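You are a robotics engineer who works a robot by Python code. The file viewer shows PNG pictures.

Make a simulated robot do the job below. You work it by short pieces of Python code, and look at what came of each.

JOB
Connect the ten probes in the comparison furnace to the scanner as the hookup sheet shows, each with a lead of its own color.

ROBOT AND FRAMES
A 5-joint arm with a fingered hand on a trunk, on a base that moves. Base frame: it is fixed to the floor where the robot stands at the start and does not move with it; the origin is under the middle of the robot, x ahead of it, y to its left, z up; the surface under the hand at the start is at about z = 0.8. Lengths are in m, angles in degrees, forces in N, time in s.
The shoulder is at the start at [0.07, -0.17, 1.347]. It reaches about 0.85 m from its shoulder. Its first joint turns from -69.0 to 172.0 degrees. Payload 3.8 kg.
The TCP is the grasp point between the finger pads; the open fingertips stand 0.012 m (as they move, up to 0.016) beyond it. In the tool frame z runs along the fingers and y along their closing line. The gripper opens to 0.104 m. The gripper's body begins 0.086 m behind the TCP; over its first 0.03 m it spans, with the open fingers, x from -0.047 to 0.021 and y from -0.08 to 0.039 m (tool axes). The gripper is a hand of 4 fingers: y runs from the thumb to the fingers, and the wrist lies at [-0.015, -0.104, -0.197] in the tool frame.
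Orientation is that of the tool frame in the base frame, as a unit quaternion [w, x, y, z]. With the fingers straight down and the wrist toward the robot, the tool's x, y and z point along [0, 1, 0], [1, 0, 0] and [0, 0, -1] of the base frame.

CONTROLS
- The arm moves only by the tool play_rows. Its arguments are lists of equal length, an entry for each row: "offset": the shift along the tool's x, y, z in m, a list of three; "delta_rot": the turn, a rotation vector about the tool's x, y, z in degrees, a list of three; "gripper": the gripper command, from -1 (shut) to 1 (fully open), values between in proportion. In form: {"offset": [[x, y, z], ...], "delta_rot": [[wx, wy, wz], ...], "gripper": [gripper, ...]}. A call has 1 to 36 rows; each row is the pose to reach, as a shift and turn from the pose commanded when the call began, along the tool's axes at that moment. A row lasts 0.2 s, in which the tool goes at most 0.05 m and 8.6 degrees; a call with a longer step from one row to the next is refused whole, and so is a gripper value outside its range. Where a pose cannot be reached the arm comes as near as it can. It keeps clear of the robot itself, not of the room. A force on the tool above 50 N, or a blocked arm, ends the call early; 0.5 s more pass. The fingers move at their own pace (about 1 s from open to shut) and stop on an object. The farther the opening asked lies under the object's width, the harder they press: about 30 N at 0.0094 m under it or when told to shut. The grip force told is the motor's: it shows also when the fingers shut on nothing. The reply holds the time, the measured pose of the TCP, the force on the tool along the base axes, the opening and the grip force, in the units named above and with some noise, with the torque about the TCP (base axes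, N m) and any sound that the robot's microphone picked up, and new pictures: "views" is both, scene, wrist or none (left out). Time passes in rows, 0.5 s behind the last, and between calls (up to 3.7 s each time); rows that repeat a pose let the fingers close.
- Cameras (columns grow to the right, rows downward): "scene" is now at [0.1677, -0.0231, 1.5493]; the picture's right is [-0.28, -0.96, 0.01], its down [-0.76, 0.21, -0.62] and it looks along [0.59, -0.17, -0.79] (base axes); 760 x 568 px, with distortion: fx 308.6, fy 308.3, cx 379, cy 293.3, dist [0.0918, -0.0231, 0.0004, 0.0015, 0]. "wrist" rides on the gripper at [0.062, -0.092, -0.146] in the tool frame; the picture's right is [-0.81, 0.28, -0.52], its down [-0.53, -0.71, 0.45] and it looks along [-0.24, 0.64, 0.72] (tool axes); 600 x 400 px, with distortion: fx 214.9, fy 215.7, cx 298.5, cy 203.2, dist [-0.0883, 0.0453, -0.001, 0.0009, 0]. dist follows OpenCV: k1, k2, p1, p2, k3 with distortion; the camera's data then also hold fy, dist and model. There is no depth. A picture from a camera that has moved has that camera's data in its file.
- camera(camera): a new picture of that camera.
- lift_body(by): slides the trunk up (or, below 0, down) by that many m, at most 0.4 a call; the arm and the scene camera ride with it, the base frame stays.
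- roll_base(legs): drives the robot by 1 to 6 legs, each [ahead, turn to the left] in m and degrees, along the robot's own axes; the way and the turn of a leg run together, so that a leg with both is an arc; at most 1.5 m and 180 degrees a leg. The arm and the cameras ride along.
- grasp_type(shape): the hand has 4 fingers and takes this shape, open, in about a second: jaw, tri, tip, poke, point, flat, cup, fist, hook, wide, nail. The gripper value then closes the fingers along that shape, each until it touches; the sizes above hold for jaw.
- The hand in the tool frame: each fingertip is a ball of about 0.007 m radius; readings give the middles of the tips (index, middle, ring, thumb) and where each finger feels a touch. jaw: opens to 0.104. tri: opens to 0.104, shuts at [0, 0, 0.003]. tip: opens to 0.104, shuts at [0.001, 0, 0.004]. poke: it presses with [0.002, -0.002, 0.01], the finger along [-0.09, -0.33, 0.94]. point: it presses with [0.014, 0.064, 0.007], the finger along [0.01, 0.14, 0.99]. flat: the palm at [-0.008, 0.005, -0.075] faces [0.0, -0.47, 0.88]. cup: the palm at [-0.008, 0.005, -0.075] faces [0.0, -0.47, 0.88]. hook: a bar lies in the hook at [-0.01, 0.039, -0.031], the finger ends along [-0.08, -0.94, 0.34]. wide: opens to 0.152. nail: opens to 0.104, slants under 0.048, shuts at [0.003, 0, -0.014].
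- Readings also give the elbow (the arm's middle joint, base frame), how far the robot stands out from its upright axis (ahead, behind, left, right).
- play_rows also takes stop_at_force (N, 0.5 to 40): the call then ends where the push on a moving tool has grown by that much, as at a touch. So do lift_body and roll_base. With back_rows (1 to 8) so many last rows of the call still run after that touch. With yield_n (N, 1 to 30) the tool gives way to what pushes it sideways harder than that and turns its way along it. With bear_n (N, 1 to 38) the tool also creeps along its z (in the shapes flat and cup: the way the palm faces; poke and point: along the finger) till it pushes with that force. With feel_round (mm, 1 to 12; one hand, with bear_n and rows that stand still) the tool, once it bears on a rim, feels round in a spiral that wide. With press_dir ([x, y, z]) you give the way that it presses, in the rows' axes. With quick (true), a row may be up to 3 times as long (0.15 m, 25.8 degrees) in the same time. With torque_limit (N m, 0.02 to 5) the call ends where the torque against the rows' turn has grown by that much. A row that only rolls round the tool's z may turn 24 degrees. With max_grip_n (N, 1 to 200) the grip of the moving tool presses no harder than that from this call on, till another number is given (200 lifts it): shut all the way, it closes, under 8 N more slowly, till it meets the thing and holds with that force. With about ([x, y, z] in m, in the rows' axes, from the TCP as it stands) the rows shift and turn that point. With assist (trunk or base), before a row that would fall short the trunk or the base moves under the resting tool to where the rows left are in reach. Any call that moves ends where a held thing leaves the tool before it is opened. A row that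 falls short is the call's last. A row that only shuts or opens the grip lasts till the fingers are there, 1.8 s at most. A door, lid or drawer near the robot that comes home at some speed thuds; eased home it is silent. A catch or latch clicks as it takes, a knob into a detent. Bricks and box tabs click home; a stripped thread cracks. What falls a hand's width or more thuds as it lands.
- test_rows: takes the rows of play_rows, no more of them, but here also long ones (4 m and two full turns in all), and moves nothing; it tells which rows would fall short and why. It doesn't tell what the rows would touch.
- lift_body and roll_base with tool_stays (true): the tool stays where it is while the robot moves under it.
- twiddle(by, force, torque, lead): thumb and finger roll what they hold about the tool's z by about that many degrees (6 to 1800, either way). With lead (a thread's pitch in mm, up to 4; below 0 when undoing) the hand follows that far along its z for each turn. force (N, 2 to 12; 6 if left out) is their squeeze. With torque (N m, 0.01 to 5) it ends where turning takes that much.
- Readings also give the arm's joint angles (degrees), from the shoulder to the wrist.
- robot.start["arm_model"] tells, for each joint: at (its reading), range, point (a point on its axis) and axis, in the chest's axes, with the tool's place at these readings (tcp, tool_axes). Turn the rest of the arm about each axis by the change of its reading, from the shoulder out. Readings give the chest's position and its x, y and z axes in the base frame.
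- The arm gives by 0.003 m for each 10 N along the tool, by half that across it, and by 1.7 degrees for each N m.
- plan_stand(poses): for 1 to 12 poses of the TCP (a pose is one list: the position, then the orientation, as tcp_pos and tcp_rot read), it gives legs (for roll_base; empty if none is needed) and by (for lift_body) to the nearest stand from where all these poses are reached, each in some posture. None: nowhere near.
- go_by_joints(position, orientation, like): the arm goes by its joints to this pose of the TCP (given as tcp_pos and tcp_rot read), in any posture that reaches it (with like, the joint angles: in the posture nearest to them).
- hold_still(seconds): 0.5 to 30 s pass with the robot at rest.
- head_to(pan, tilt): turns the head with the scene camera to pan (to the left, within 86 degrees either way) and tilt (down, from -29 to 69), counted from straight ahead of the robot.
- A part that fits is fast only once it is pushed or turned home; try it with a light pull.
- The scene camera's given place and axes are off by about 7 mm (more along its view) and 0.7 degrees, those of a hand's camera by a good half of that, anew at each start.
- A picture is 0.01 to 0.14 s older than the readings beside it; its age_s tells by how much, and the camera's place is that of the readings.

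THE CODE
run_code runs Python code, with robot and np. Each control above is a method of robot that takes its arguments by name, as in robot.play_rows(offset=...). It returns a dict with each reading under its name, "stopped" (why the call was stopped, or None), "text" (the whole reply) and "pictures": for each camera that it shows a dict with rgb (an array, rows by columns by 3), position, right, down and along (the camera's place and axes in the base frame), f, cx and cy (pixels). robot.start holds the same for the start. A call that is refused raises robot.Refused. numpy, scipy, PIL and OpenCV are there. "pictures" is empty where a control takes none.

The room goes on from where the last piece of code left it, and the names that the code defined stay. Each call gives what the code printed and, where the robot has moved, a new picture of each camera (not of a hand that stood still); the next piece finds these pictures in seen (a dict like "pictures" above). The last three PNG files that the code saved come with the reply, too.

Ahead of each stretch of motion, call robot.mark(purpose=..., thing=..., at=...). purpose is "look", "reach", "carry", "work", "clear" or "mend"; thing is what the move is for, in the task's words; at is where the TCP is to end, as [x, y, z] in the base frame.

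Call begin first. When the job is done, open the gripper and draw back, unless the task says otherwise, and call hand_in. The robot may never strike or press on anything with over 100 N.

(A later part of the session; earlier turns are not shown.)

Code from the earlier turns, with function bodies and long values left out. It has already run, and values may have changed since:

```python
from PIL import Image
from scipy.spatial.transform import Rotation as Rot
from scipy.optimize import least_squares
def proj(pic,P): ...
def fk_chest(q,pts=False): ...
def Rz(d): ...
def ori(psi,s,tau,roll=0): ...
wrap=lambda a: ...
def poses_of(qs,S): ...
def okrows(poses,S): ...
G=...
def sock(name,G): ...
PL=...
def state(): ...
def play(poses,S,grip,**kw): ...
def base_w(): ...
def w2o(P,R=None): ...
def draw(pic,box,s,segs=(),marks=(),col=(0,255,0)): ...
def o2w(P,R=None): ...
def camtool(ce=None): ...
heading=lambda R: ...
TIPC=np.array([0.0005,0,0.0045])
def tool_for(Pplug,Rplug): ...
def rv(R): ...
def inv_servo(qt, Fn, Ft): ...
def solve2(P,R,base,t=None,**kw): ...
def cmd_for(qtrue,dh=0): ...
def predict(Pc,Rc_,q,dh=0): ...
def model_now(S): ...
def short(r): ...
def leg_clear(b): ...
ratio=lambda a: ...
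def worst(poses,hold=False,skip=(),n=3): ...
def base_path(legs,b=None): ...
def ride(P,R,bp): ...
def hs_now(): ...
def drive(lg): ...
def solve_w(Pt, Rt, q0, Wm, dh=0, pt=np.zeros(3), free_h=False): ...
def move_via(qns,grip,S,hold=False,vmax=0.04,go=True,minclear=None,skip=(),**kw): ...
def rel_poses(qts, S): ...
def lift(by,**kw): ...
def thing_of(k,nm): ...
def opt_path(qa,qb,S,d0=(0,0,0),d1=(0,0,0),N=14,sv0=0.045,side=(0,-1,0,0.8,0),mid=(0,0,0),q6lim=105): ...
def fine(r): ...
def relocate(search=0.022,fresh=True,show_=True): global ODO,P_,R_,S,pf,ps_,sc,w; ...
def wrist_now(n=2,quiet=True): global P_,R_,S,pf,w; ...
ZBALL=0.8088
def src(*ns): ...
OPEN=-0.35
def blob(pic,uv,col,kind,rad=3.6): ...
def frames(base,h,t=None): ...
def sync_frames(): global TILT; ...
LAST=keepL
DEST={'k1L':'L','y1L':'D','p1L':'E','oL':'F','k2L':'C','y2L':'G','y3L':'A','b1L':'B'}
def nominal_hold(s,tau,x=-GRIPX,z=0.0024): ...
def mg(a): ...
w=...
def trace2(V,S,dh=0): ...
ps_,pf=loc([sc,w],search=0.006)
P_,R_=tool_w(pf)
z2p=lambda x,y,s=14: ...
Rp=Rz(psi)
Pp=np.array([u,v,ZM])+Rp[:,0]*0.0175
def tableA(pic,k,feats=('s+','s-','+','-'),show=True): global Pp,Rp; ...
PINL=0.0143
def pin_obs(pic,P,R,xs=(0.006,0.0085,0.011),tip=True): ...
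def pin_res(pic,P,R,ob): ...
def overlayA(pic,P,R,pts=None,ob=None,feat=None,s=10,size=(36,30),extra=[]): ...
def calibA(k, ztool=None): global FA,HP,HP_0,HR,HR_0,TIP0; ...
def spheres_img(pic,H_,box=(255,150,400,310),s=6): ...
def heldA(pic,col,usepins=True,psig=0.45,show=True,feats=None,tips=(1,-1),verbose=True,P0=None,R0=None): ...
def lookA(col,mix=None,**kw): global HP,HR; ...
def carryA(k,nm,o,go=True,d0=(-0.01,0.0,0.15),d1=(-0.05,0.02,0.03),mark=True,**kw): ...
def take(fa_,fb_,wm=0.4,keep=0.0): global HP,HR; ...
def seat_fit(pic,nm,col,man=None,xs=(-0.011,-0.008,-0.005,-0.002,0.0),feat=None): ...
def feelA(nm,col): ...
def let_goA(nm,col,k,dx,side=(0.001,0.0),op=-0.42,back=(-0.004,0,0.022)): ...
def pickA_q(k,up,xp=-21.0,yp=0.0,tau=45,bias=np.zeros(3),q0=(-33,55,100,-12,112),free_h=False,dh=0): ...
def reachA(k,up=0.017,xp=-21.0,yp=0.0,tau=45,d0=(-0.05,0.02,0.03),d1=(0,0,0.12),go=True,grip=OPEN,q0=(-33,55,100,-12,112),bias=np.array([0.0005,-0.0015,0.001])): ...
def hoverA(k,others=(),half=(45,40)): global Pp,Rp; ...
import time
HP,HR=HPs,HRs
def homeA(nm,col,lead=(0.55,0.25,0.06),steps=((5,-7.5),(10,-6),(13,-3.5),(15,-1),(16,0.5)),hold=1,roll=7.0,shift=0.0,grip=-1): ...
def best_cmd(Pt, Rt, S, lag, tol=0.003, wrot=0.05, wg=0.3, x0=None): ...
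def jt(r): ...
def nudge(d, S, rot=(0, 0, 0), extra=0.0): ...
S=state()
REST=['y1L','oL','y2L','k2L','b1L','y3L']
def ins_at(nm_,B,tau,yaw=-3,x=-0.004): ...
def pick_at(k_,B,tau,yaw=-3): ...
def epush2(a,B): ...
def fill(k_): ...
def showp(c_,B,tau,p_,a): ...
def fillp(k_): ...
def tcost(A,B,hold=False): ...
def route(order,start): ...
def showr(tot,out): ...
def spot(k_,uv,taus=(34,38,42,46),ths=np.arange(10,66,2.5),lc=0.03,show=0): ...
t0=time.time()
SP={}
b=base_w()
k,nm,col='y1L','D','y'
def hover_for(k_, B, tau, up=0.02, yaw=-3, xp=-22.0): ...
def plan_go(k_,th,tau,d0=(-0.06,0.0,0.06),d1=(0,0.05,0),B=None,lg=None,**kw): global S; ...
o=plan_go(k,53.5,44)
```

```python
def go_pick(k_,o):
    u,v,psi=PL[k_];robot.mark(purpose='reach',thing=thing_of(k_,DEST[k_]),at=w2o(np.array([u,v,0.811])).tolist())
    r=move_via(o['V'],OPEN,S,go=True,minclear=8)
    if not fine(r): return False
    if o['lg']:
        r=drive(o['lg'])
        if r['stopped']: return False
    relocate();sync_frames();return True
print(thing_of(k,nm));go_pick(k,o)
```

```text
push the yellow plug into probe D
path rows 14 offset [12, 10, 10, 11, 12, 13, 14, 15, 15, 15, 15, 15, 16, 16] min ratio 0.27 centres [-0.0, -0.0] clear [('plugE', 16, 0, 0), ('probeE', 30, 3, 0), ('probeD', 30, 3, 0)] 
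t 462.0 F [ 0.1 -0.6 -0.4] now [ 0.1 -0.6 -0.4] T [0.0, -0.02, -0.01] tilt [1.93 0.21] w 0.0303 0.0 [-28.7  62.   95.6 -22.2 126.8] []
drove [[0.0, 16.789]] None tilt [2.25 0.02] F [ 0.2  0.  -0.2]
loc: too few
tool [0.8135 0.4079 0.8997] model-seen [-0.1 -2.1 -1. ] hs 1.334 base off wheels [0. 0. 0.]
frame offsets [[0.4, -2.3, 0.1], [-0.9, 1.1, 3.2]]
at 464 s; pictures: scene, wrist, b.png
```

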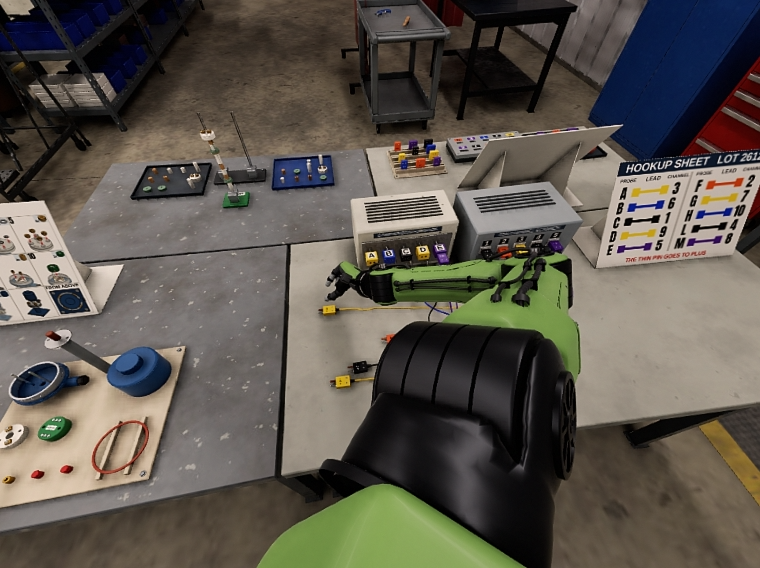

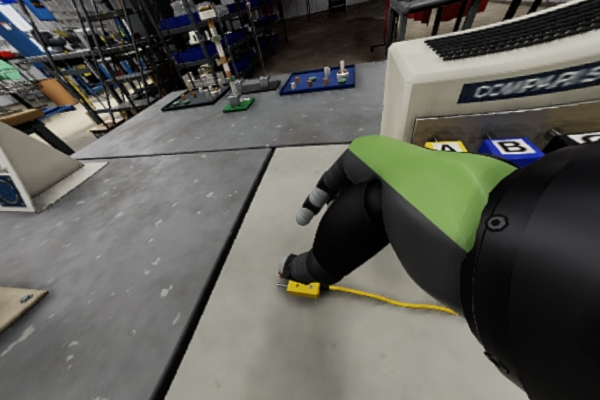

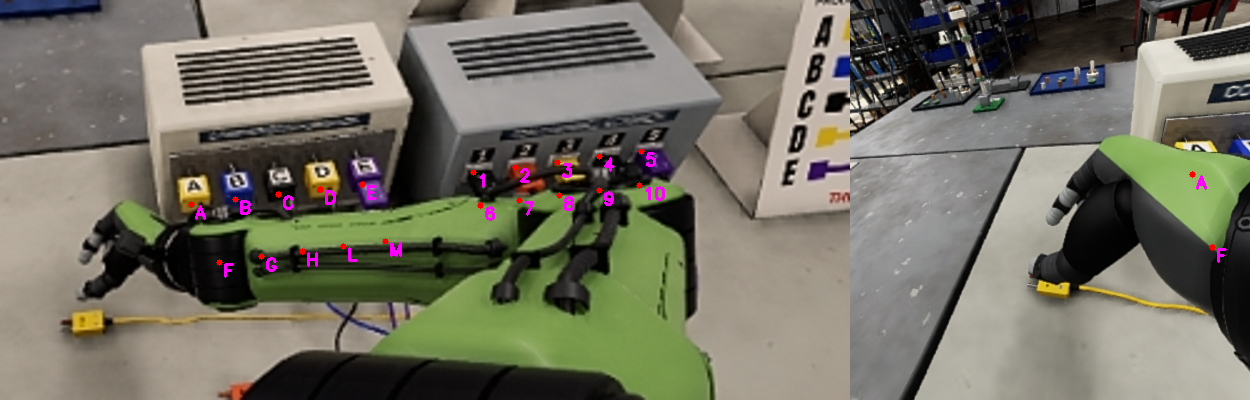

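```python
b=base_w();print(b,hs_now())
for tau in (40,42,44,46):
    a=min(pick_at(k,b,tau),key=lambda a:a['ep']);s_='tau %d pick h %.3f e %.0f |'%(tau,a['h'],a['ep']*1e3)
    for th in (39,40,41,42,43):
        B=(b[0],b[1],th)
        for a in ins_at(nm,B,tau): s_+=' %d: h %.3f e %.0f/%.0f m %.0f;'%(th,a['h'],a['ep']*1e3,epush2(a,B),mg(a))
    print(s_)
hoverA(k,(),half=(60,50))
```

```text
[ 0.1284  0.3604 53.0566] 1.3336000000000001
tau 40 pick h 1.214 e 6 | 39: h 1.235 e 18/28 m 11; 40: h 1.257 e 18/28 m 14; 41: h 1.276 e 19/29 m 16; 42: h 1.293 e 19/29 m 18; 43: h 1.308 e 20/30 m 19;
tau 42 pick h 1.228 e 8 | 39: h 1.224 e 17/27 m 11; 40: h 1.246 e 17/27 m 13; 41: h 1.264 e 17/27 m 16; 42: h 1.281 e 18/28 m 18; 43: h 1.297 e 18/28 m 16;
tau 44 pick h 1.247 e 11 | 39: h 1.213 e 16/26 m 10; 40: h 1.234 e 16/26 m 13; 41: h 1.253 e 16/26 m 15; 42: h 1.270 e 16/26 m 16; 43: h 1.285 e 17/26 m 14;
tau 46 pick h 1.269 e 14 | 39: h 1.202 e 15/25 m 10; 40: h 1.223 e 15/25 m 13; 41: h 1.242 e 15/24 m 15; 42: h 1.258 e 15/24 m 14; 43: h 1.273 e 15/24 m 12;
loc: too few
model-seen [-0.1 -2.1 -0.1] [0.8995 0.8982 0.8977 1.3397]
tips in plug frame [[-30.5, -25.6, 89.6], [-29.1, 22.2, 90.9]]
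at 464 s; pictures: scene, wrist, a.png
```

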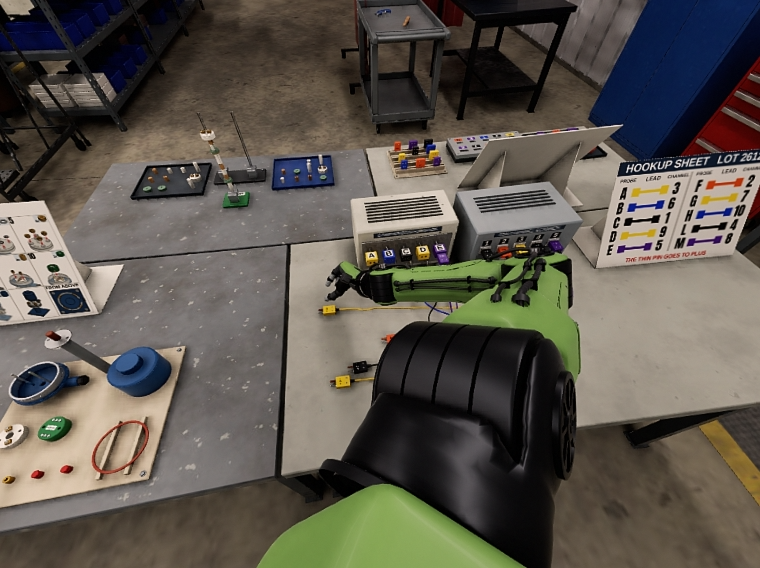

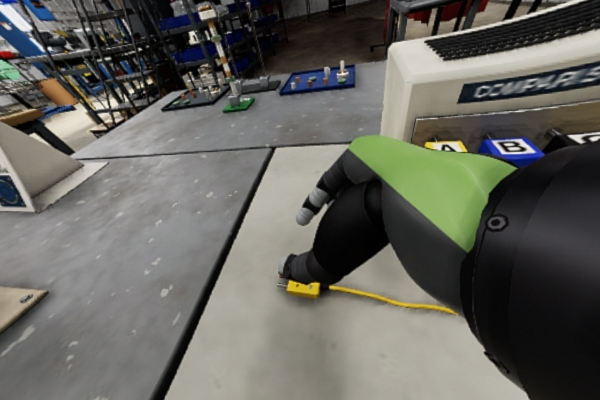

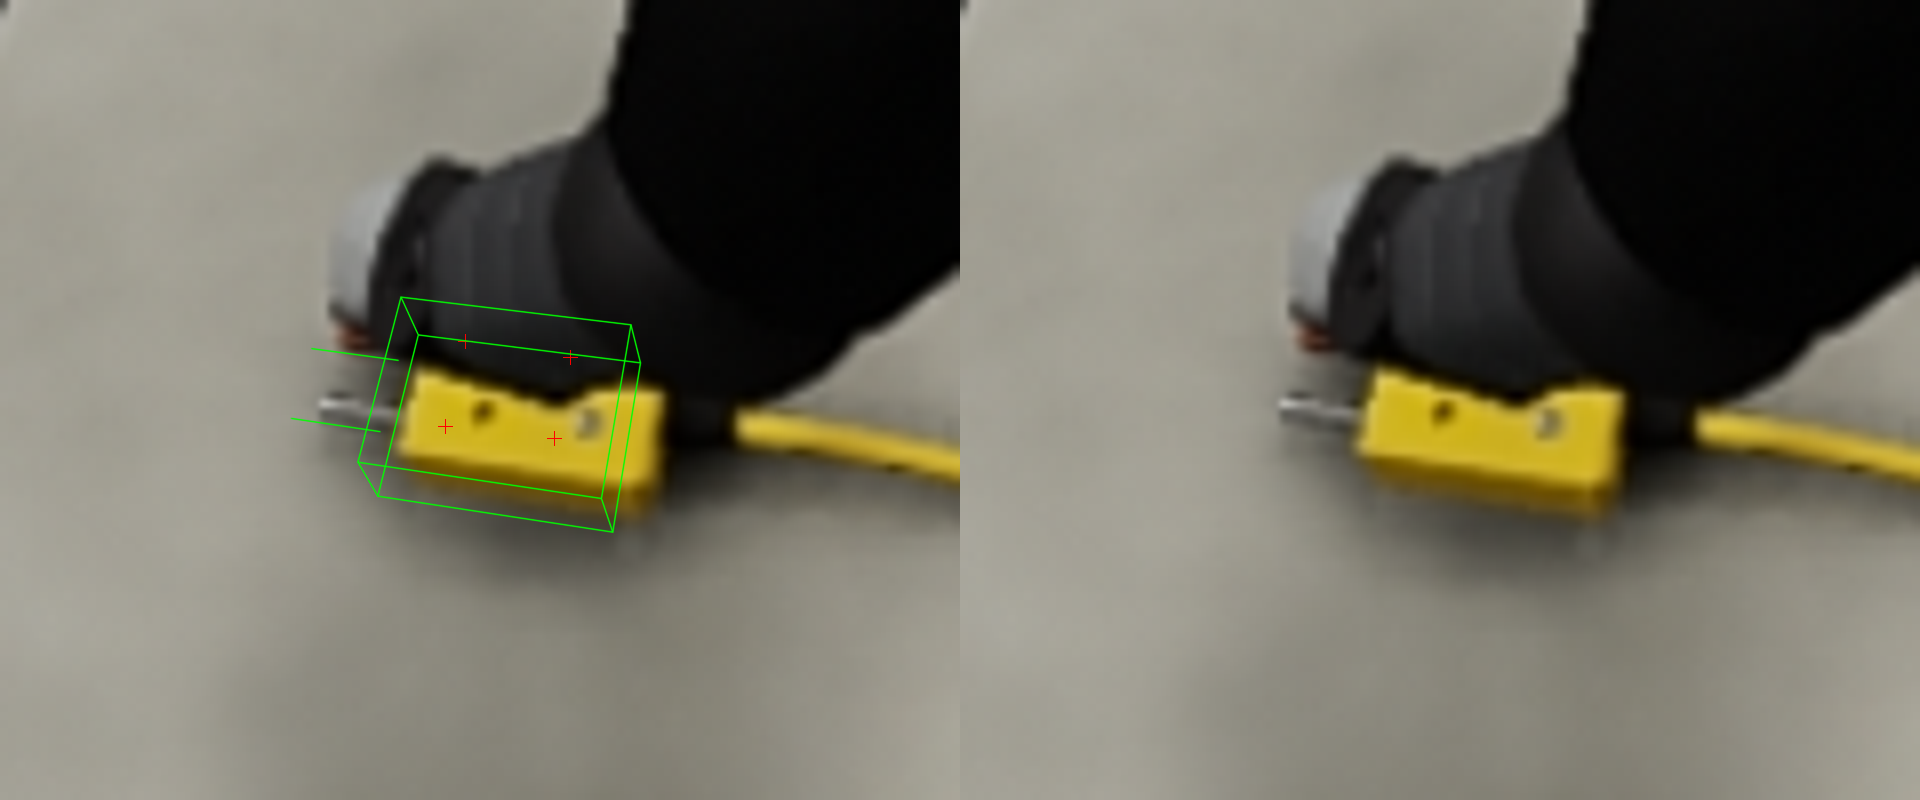

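```python
u,v,psi=PL[k];c_=np.array([u,v,0])+Rz(psi)@np.array([-0.005,-0.002,0]);PL[k]=(c_[0],c_[1],psi)
r=lift(-0.07);short(r);hoverA(k,())
```

```text
t 465.1 F [-0.4  0.5  0.5] now [-0.4  0.5  0.5] T [-0.01, 0.03, -0.02] tilt [2.23 0.  ] w 0.0303 0.0 [-29.1  63.1  96.3 -22.9 127.4] []
loc: too few
model-seen [-0.8  0.6 -1.6] [0.8299 0.8311 0.8306 1.2707]
tips in plug frame [[-29.5, -24.1, 21.1], [-28.2, 23.6, 22.4]]
at 465 s; pictures: scene, wrist, a.png
```

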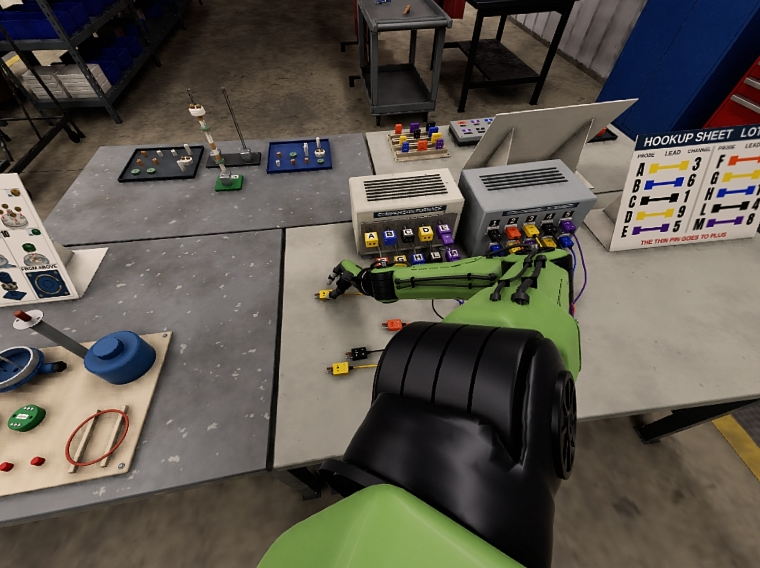

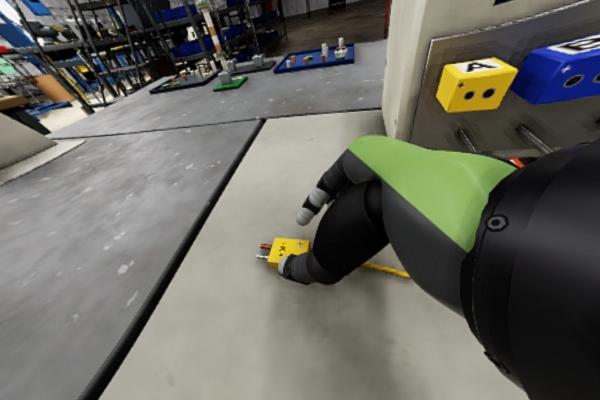

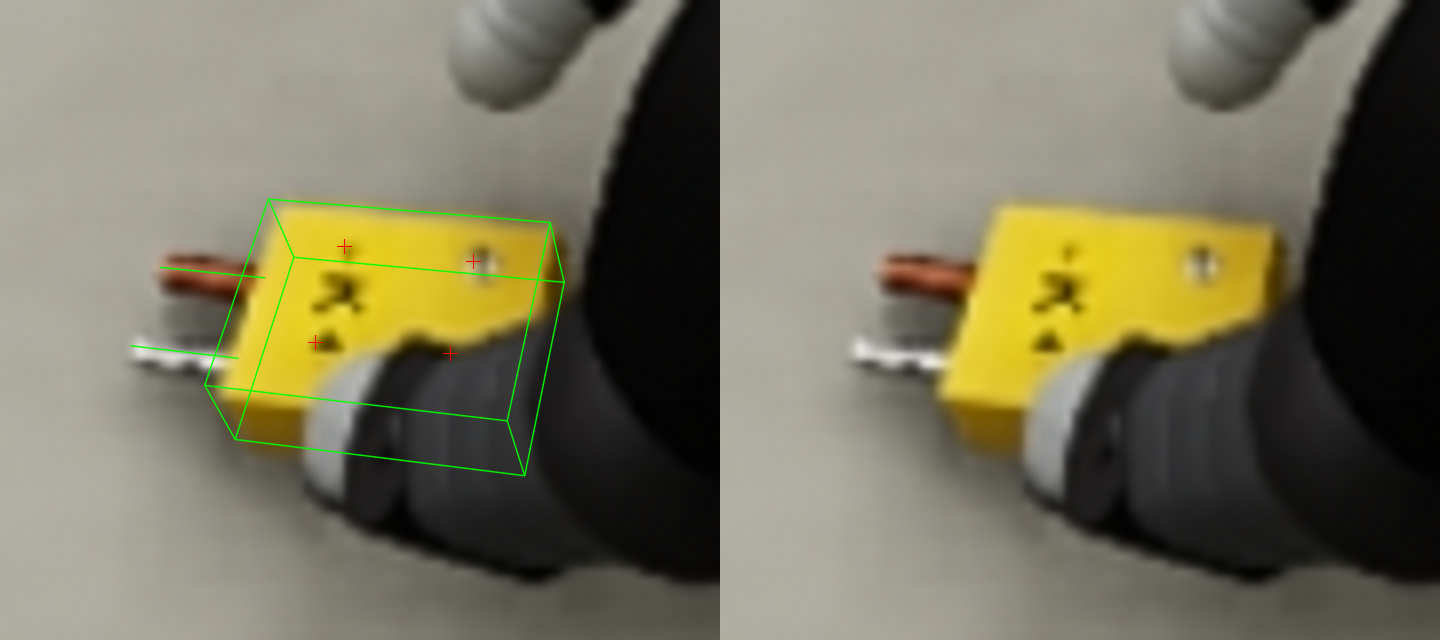

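```python
def grab(k_,off=(0,0),xp=-22.0,yaw=-3.0,ztool=0.8113,op=OPEN):
    global S
    S=state();c=Rp.T@(P_+R_@TIPC-Pp)*1e3;d=Rp@np.array([xp+off[0]-c[0],off[1]-c[1],0])*1e-3;dz=ztool-P_[2]
    yw=float(wrap(heading(Rp)+yaw-heading(R_@nominal_hold('A',45)[1])));print('shift',(Rp.T@d*1e3).round(1),'dz %.1f'%(dz*1e3),'yaw %.1f'%yw)
    Pm,Rm,qm=model_now(S);ps=[]
    for t in (0.55,1):
        q,_,e,_r=solve_w(Pm+Rm@TIPC+d+[0,0,dz*t],Rz(yw)@Rm,qm,np.diag([1,0.4,1.5])@Rp.T,0,TIPC);ps.append(rel_poses([q],S)[0])
    print('turn left',(Rp.T@e).round(1),'e %.0f'%(cmd_for(q)[1]*1e3));ps+=[ps[-1]]*2;f=okrows(ps,S)
    if f or abs(yw)>8: print(f);return None
    r=play(ps,S,[op,op,op,-1]);short(r);print(r.get('touch'));wrist_now(3,True);return r
r=grab(k,off=(-1,0.7))
if r is not None:
    u,v,psi=PL[k];c_=np.array([u,v,0])+Rz(psi)@np.array([-0.002,0.0,0]);PL[k]=(c_[0],c_[1],psi);tableA(pf,k)
```

```text
shift [5.2 1.  0. ] dz -19.1 yaw 0.7
turn left [-0.7 -2.1 -0.1] e 15
t 466.7 F [ 0.1 -0.6  2.9] now [ 1.7 -0.1  3. ] T [0.02, -0.08, 0.0] tilt [ 2.22 -0.03] w 0.0131 20.3 [-25.4  57.   91.8 -18.6 121.3] []
[[-0.0019, 0.0149, 0.0085], None, None, [0.0007, -0.0168, 0.0066]]
loc: too few
y1L [ 0.8153  0.4169 88.6563] moved [1.1 0.9 0.7] res {'s+': [0.3, -0.1], 's-': [-0.3, 0.1], '+': [-0.7, 0.9], '-': [0.4, -2.8]}
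tip centre in plug frame [-20.8   1.7   3.1] hand turn [-0.3  0.1 -4. ] [0.8123 0.8127 0.8114 1.27  ]
at 467 s; pictures: scene, wrist, a.png
```

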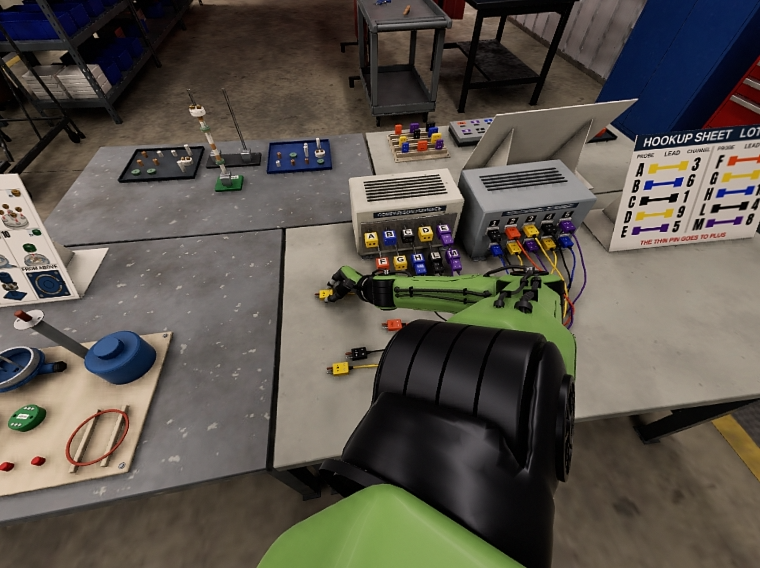

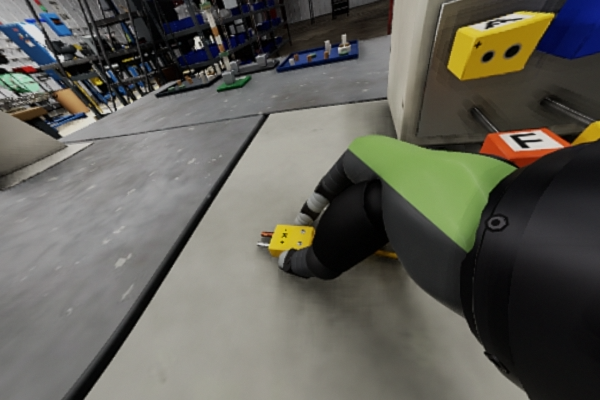

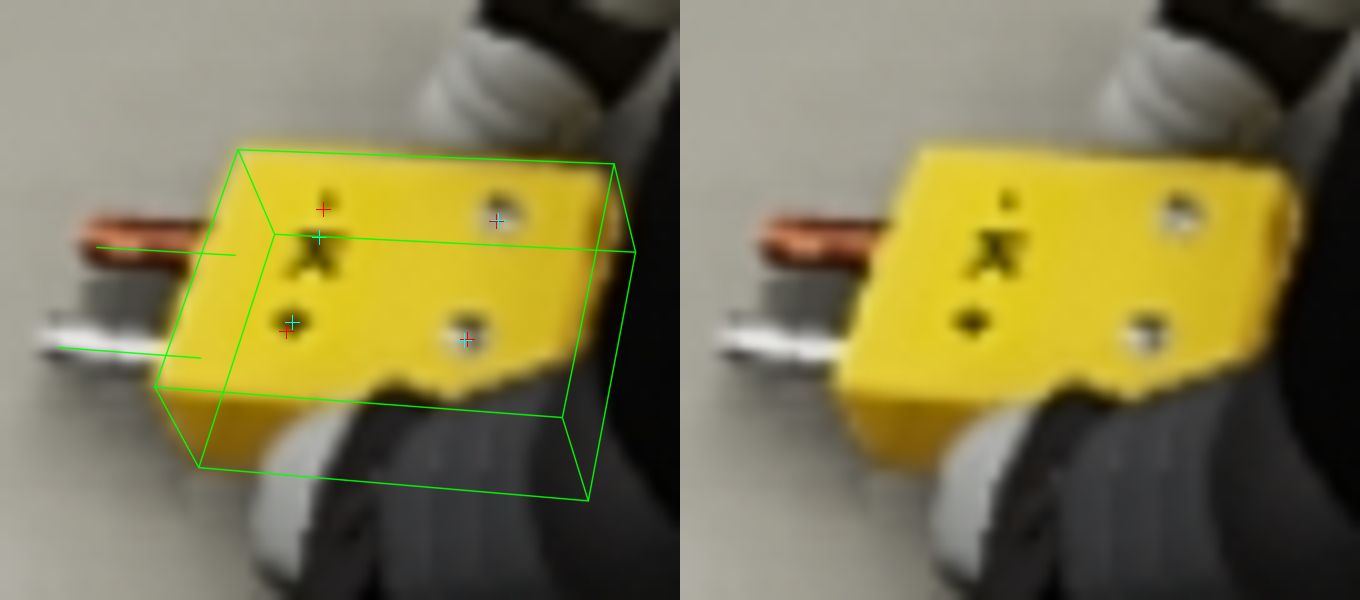

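```python
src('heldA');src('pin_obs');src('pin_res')
print(LAST['fingertips'])
tableA(pf,k,feats=('s+','s-','+'))
t=np.array(LAST['fingertips']);print('tips in plug frame',((P_+t[[0,3]]@R_.T-Pp)@Rp*1e3).round(1).tolist())
Image.fromarray(draw(pf,(240,190,340,290),10,[])).save('b.png')
```

```text
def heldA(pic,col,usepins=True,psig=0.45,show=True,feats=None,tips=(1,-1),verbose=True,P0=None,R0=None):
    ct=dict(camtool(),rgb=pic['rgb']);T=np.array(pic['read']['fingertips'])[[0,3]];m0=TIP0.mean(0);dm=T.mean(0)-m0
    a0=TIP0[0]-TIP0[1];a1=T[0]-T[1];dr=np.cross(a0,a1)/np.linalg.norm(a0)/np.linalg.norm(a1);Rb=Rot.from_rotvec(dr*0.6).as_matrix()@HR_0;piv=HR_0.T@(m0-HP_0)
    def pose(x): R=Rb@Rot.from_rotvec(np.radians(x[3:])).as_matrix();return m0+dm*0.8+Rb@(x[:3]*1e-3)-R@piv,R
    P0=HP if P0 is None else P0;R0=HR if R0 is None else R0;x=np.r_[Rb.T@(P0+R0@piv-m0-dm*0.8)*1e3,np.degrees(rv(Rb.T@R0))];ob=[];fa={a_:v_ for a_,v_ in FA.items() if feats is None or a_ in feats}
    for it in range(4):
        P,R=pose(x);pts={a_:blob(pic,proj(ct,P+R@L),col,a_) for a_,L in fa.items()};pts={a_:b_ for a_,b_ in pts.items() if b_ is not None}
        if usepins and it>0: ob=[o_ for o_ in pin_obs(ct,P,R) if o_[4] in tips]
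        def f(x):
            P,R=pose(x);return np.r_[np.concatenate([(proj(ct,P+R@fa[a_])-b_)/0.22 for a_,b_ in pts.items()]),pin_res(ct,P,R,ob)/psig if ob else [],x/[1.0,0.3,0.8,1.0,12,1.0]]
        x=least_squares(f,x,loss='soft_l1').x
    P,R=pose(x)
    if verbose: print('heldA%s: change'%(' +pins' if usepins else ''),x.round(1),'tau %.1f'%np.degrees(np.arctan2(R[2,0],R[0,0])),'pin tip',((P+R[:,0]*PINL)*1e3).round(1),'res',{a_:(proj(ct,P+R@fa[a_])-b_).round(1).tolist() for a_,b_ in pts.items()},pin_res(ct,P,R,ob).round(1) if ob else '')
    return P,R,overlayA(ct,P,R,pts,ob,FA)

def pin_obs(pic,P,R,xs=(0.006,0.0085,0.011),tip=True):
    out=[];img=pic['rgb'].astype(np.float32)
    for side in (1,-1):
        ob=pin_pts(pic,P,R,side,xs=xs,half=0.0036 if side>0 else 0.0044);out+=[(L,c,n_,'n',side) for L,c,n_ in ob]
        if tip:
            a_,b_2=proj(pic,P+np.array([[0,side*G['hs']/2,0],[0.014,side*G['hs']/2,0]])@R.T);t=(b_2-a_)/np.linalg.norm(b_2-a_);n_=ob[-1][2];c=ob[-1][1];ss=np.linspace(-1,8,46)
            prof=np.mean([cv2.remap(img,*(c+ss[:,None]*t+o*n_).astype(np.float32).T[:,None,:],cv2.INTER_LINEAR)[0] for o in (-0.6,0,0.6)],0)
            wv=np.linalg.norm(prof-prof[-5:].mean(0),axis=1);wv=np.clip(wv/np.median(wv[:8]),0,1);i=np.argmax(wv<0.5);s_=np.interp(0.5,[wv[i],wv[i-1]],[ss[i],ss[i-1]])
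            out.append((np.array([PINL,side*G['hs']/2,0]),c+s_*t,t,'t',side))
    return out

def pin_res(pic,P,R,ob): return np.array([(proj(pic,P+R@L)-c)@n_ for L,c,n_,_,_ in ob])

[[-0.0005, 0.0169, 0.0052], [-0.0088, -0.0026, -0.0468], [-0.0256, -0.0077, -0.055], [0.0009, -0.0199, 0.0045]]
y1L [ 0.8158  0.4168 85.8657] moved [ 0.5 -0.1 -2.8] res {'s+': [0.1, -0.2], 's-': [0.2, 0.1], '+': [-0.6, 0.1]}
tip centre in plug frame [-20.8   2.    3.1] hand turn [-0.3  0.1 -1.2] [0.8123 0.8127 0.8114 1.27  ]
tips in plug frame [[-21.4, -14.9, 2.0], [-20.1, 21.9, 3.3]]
at 467 s; pictures: a.png, b.png
```

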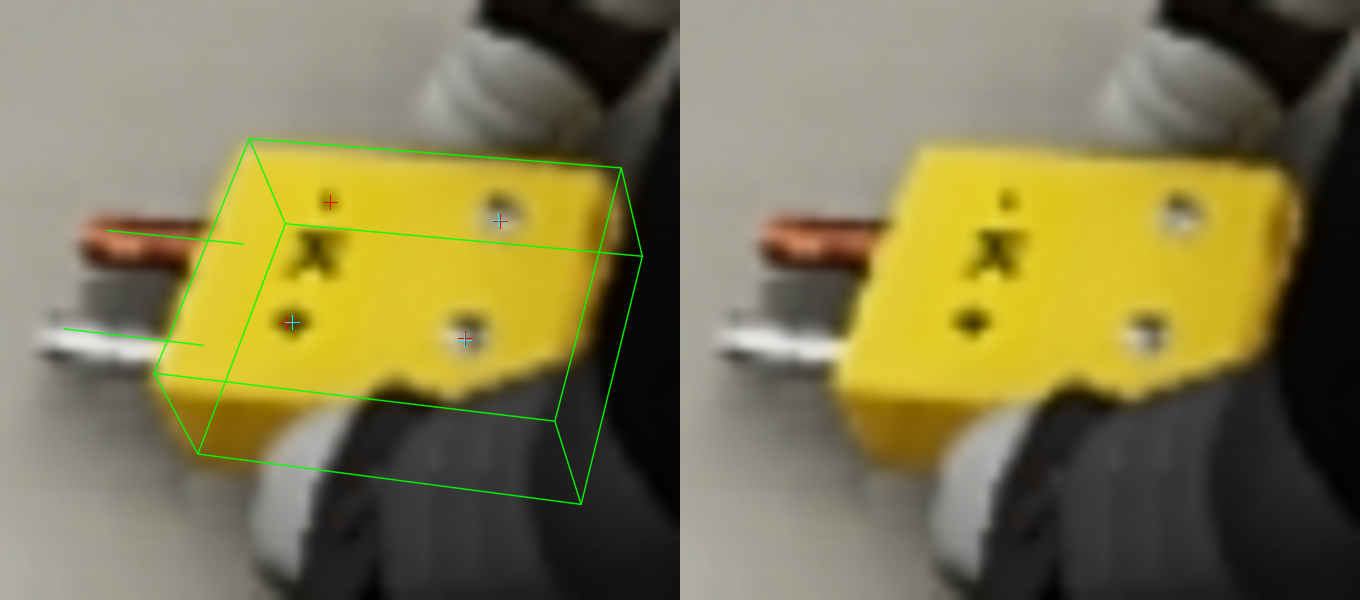

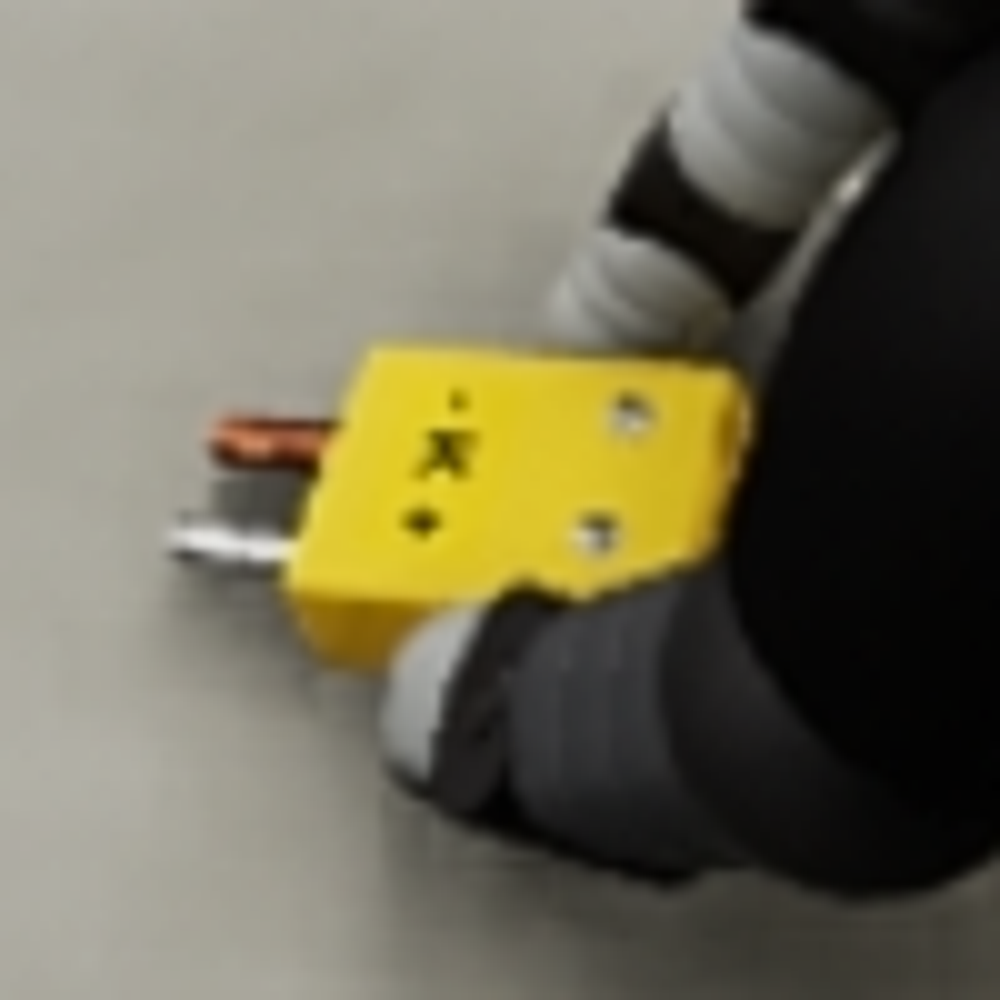

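```python
wrist_now(4,True);print({a:w['read'][a] for a in ('clock','grip_width','finger_force','fingertips','wrist_force','tcp_pos')},w['read'].get('touch'))
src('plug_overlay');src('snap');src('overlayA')
Image.fromarray(draw(pf,(240,200,330,280),14,[])).save('b.png')
```

```text
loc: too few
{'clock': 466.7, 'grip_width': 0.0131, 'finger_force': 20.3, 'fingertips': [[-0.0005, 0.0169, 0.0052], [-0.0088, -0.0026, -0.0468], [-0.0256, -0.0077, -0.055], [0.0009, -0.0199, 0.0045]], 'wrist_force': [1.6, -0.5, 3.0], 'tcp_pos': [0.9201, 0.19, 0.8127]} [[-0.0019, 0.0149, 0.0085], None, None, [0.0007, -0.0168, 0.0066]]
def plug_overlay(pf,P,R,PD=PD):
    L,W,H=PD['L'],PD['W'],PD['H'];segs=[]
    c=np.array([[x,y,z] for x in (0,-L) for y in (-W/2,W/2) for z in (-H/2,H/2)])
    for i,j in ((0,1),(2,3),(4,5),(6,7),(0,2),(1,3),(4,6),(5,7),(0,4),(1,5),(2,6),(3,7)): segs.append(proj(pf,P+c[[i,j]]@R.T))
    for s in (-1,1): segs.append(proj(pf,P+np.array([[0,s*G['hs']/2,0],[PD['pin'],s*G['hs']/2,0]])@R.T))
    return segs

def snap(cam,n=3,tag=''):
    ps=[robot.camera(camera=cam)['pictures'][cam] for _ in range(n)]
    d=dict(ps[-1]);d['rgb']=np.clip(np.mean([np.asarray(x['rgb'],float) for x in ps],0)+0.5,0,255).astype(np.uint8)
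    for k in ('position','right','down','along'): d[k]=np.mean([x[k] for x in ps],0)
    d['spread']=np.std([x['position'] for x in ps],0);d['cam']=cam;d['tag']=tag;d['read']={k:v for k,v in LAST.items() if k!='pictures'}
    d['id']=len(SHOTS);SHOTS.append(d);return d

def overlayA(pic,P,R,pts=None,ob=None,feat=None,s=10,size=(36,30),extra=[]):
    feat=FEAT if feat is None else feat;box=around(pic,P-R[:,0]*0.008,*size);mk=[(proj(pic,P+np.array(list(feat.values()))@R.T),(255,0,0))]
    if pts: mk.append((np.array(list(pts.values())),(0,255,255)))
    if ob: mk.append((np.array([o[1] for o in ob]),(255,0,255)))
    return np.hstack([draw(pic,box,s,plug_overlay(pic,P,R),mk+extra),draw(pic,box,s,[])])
at 467 s; pictures: scene, wrist, b.png
```

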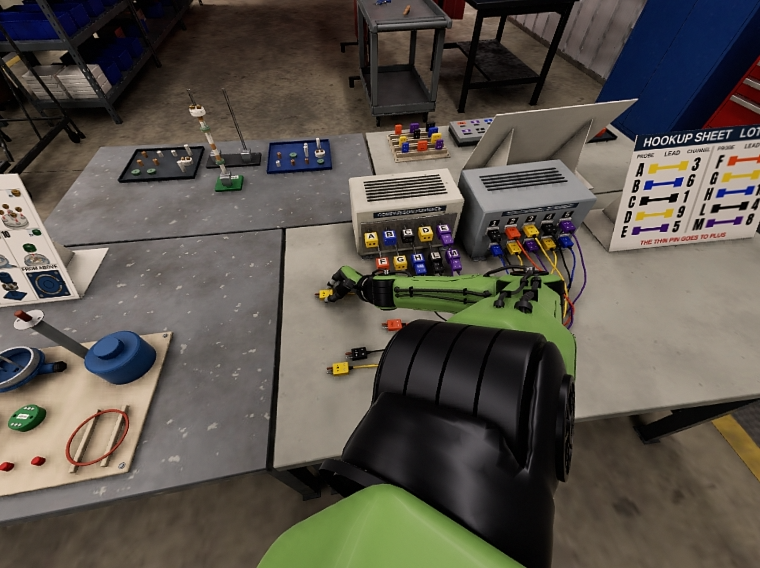

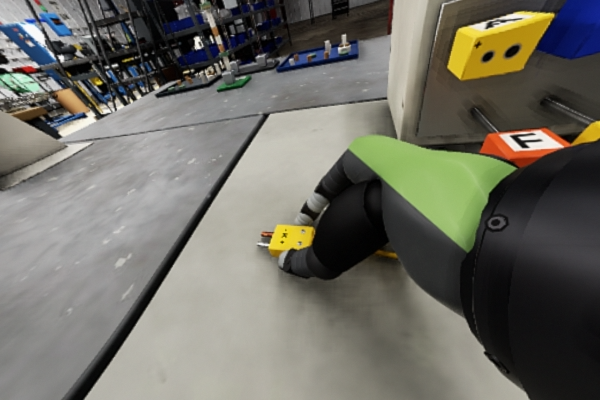

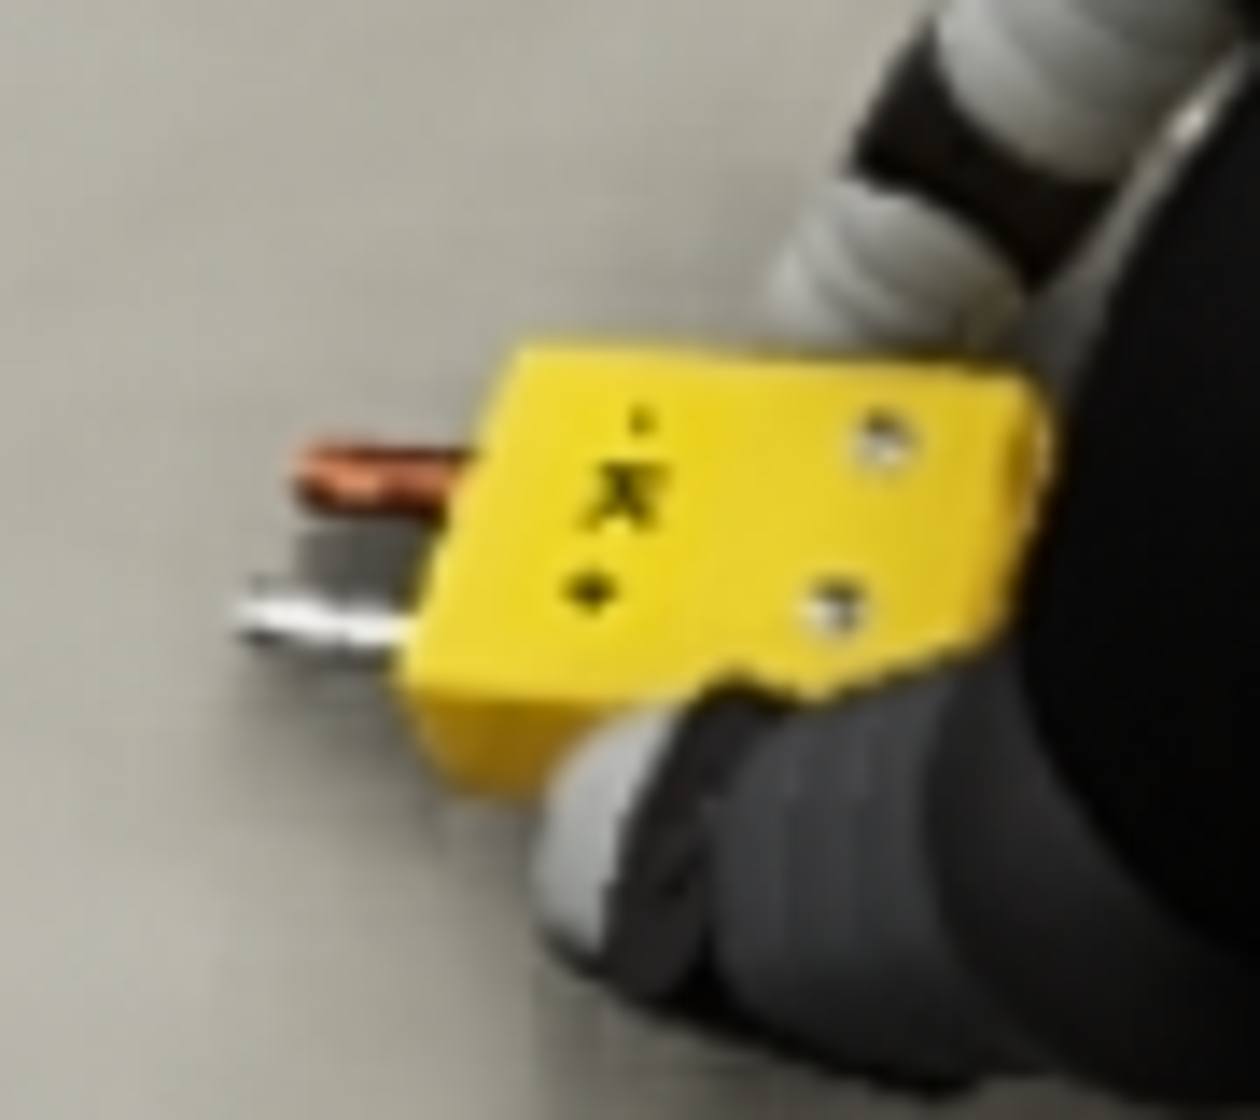

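```python
_blob0=blob
def blob(pic,uv,col,kind,rad=3.6):
    if col not in 'yo': return _blob0(pic,uv,col,kind,rad)
    x=pic['rgb'].astype(float);c=np.array(uv,float);rad={'-':2.7,'+':3.3}.get(kind,4.1)
    for it in range(5):
        i0,j0=int(round(c[0])),int(round(c[1]));X,Y=np.meshgrid(np.arange(i0-6,i0+7),np.arange(j0-6,j0+7));d=np.hypot(X-c[0],Y-c[1]);pt=x[np.clip(Y,0,x.shape[0]-1),np.clip(X,0,x.shape[1]-1)]
        s_=(pt[...,0]+pt[...,1])/2-pt[...,2] if col=='y' else pt[...,0]-pt[...,2]
        if kind in '+-': s_=pt[...,0]+pt[...,1]*(col=='y')
        ring=(d>2.4)&(d<4.6);bg=np.percentile(s_[ring],65);a=np.clip(bg-s_,0,None)
        if a[d<2.2].max()<0.06*bg: return None
        a=np.clip(a-0.3*a[d<2.2].max(),0,None)*np.clip((rad-0.8-d)/0.8,0,1)
        if a.sum()<=0: return None
        c=np.array([(a*X).sum(),(a*Y).sum()])/a.sum()
    return c
tableA(pf,k,show=False);calibA(k)
```

```text
y1L [ 0.816   0.4167 87.0585] moved [ 0.2 -0.1  1.2] res {'s+': [0.1, -0.2], 's-': [0.0, 0.1], '+': [-0.5, 0.1], '-': [0.2, 0.0]}
tip centre in plug frame [-20.7   2.2   3.1] hand turn [-0.3  0.1 -2.4] [0.8123 0.8127 0.8114 1.27  ]
shift from marks [1.3 0.7 0.6] pin res [-0.1 -0.1 -0.5  0.9  0.2  0.2  0.1 -0.7]
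{'s+': [-27.0, 5.8, 6.3], 's-': [-27.1, -6.6, 6.3], '+': [-11.6, 5.7, 6.3], '-': [-11.2, -7.1, 6.3]}
tips in plug [[-23.0, -15.1, 2.0], [-20.7, 21.6, 3.3]] tau 44.9 pin tip [24.  -0.1 32.3]
at 467 s; pictures: a.png
```

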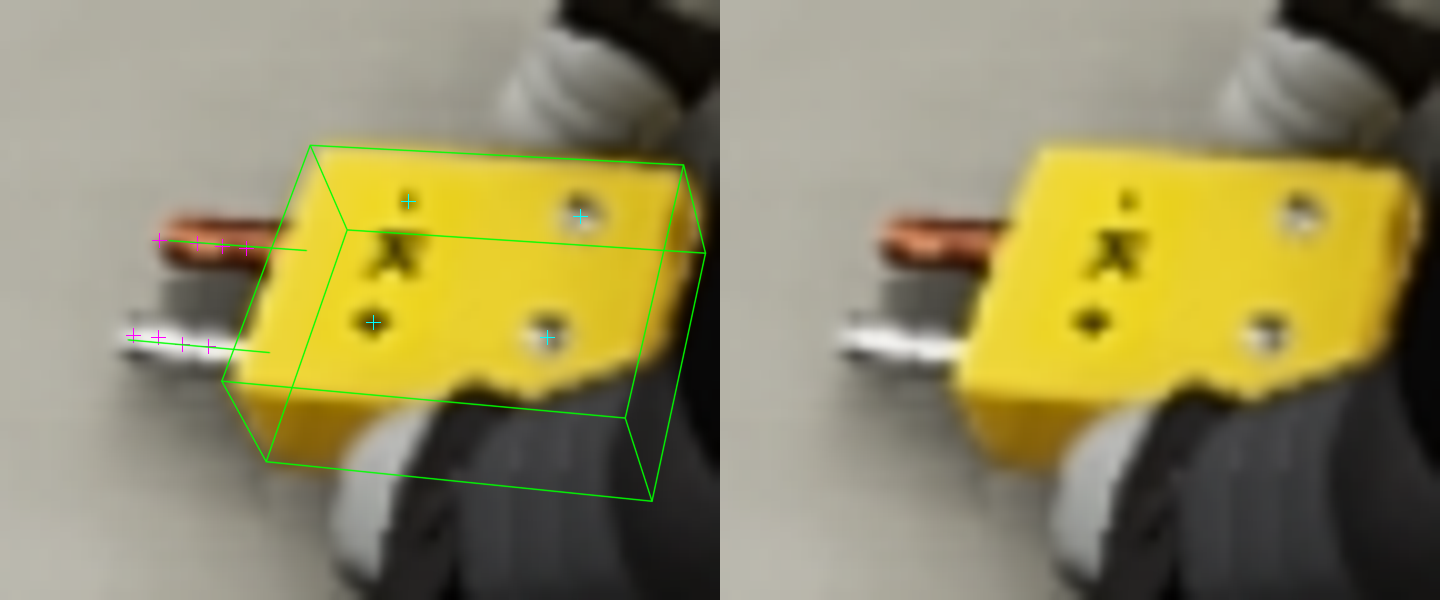

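```python
FA0={'s+':np.array([-0.02705,0.0057,0.00635]),'s-':np.array([-0.0272,-0.0065,0.00635]),'+':np.array([-0.01165,0.00565,0.00635]),'-':np.array([-0.01115,-0.00715,0.00635])}
def fit6(pic,col,P0,R0,cy,feat=None,sc_=0.35,sroll=1.5,usepins=True,R_ref=None,tips=(1,-1),show=True):
    # pose of the held plug in the tool frame; cy: tool point midway between the two touches
    feat=FA0 if feat is None else feat;ct=dict(camtool(),rgb=pic['rgb']);R_ref=R0 if R_ref is None else R_ref;piv=R0.T@(cy-P0)
    def pose(x): R=R0@Rot.from_rotvec(np.radians(x[3:])).as_matrix();return cy+R0@(x[:3]*1e-3)-R@piv,R
    x=np.zeros(6);ob=[]
    for it in range(4):
        P,R=pose(x);pts={a_:blob(pic,proj(ct,P+R@L),col,a_) for a_,L in feat.items()};pts={a_:b_ for a_,b_ in pts.items() if b_ is not None}
        if usepins: ob=[o_ for o_ in pin_obs(ct,P,R) if o_[4] in tips]
        def f(x):
            P,R=pose(x);return np.r_[np.concatenate([(proj(ct,P+R@feat[a_])-b_)/0.22 for a_,b_ in pts.items()]),pin_res(ct,P,R,ob)/0.45 if ob else [],((R.T@(cy-P))[1]*1e3-0.3)/sc_,np.degrees(rv(R_ref.T@R))/[sroll,8,8]]
        s_=least_squares(f,x,loss='soft_l1');x=s_.x
    P,R=pose(x);C=np.linalg.inv(s_.jac.T@s_.jac);print('fit6',x.round(1),'sd',np.sqrt(np.diag(C)).round(1),'touch centre',(R.T@(cy-P)*1e3).round(1),'tau %.1f'%np.degrees(np.arctan2(R[2,0],R[0,0])),'pin tip',((P+R[:,0]*PINL)*1e3).round(1),'cost %.1f'%s_.cost,pin_res(ct,P,R,ob).round(1))
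    if show: Image.fromarray(overlayA(ct,P,R,pts,ob,feat)).save('a.png')
    return P,R
cy=np.array([0.0002,-0.0004,0.0048])
P6,R6=fit6(w,col,HP,HR,cy);print('z of face, rear, pin',[(P_+R_@(P6+R6[:,0]*x_))[2].round(4) for x_ in (0,-0.035,PINL)])
P7,R7=fit6(w,col,HP,HR,cy,sc_=5,show=False);print('z of face, rear, pin',[(P_+R_@(P7+R7[:,0]*x_))[2].round(4) for x_ in (0,-0.035,PINL)])
```

```text
fit6 [-0.9  1.6  2.3  0.3  0.8 -0.6] sd [0.3 0.4 0.6 1.  1.  0.6] touch centre [-21.    0.5   0.4] tau 45.7 pin tip [24.5 -1.3 30.4] cost 4.7 [-0.2 -0.2 -0.6  1.2  0.2  0.1  0.1 -0.6]
z of face, rear, pin [np.float64(0.8083), np.float64(0.8088), np.float64(0.8081)]
fit6 [ 0.3 -0.4 -0.6 -0.2  0.   0. ] sd [0.7 1.1 1.6 1.  1.2 0.7] touch centre [-22.2   2.5   3.3] tau 44.9 pin tip [23.8  0.2 33. ] cost 2.8 [-0.1 -0.1 -0.5  0.8  0.2  0.1  0.1 -0.7]
z of face, rear, pin [np.float64(0.8057), np.float64(0.8057), np.float64(0.8057)]
at 467 s; pictures: a.png
```

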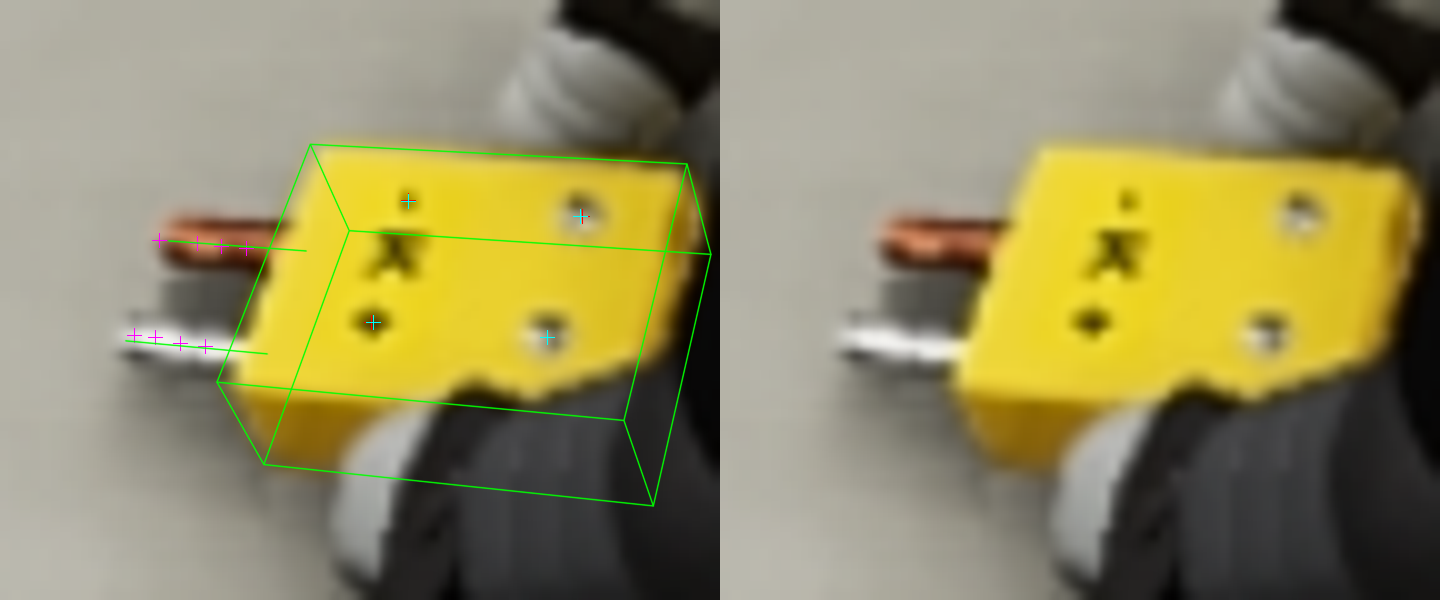

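```python
HP=(HP+P6)/2;HR=Rot.from_matrix([HR,R6]).mean().as_matrix()
def ins_held(nm_,B,x=-0.004):
    O_,Rs_=sock(nm_,G);P,R=tool_for(O_+Rs_[:,0]*x,Rs_);return solve2(P,R,np.array(B,float),margin=3,hmax=1.47)
def pre_q(nm_,B,h,x=-0.027,q0=None,dz=0.0):
    O_,Rs_=sock(nm_,G);P,R=tool_for(O_+Rs_[:,0]*x+[0,0,dz],Rs_);Fn,Ft=frames(np.array(B,float),h)
    def f(q):
        p1,R1=fk_chest(q);Rw=Ft[1]@R1;return np.r_[Ft[0]+Ft[1]@p1+Rw@HP-P-R@HP,0.02*rv(Rw@R.T)]
    s_=least_squares(f,q0);q=s_.x;qn,ep,er,dq=inv_servo(q,Fn,Ft);return dict(q=q,qn=qn,ep=ep,err=np.degrees(s_.fun[3:]/0.02))
b=base_w();print(b,hs_now())
for th in (40,41,42,43,44):
    B=(b[0],b[1],th)
    for a in ins_held(nm,B):
        p_=pre_q(nm,B,hs_now(),-0.004,a['q']);print(th,'h %.3f e %.0f/%.0f m %.0f'%(a['h'],a['ep']*1e3,epush2(a,B),mg(a)),a['q'].round(),'| same trunk: e %.0f'%(p_['ep']*1e3),p_['err'].round(1))
```

```text
[ 0.1283  0.3604 53.0405] 1.2656
40 h 1.222 e 15/25 m 12 [  -3.   58.  105. -103.  151.] | same trunk: e 18 [2.8 1.7 1.4]
41 h 1.241 e 15/25 m 14 [  -5.   58.  103. -101.  154.] | same trunk: e 17 [1.8 1.1 0.9]
42 h 1.258 e 15/25 m 15 [ -8.  58. 102. -99. 157.] | same trunk: e 16 [0.8 0.5 0.4]
43 h 1.273 e 15/25 m 13 [-10.  58. 100. -97. 159.] | same trunk: e 15 [-0.3 -0.2 -0.1]
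44 h 1.287 e 15/25 m 11 [-12.  58.  99. -95. 161.] | same trunk: e 13 [-1.3 -0.9 -0.6]
at 467 s; pictures: none, as the robot has not moved
```

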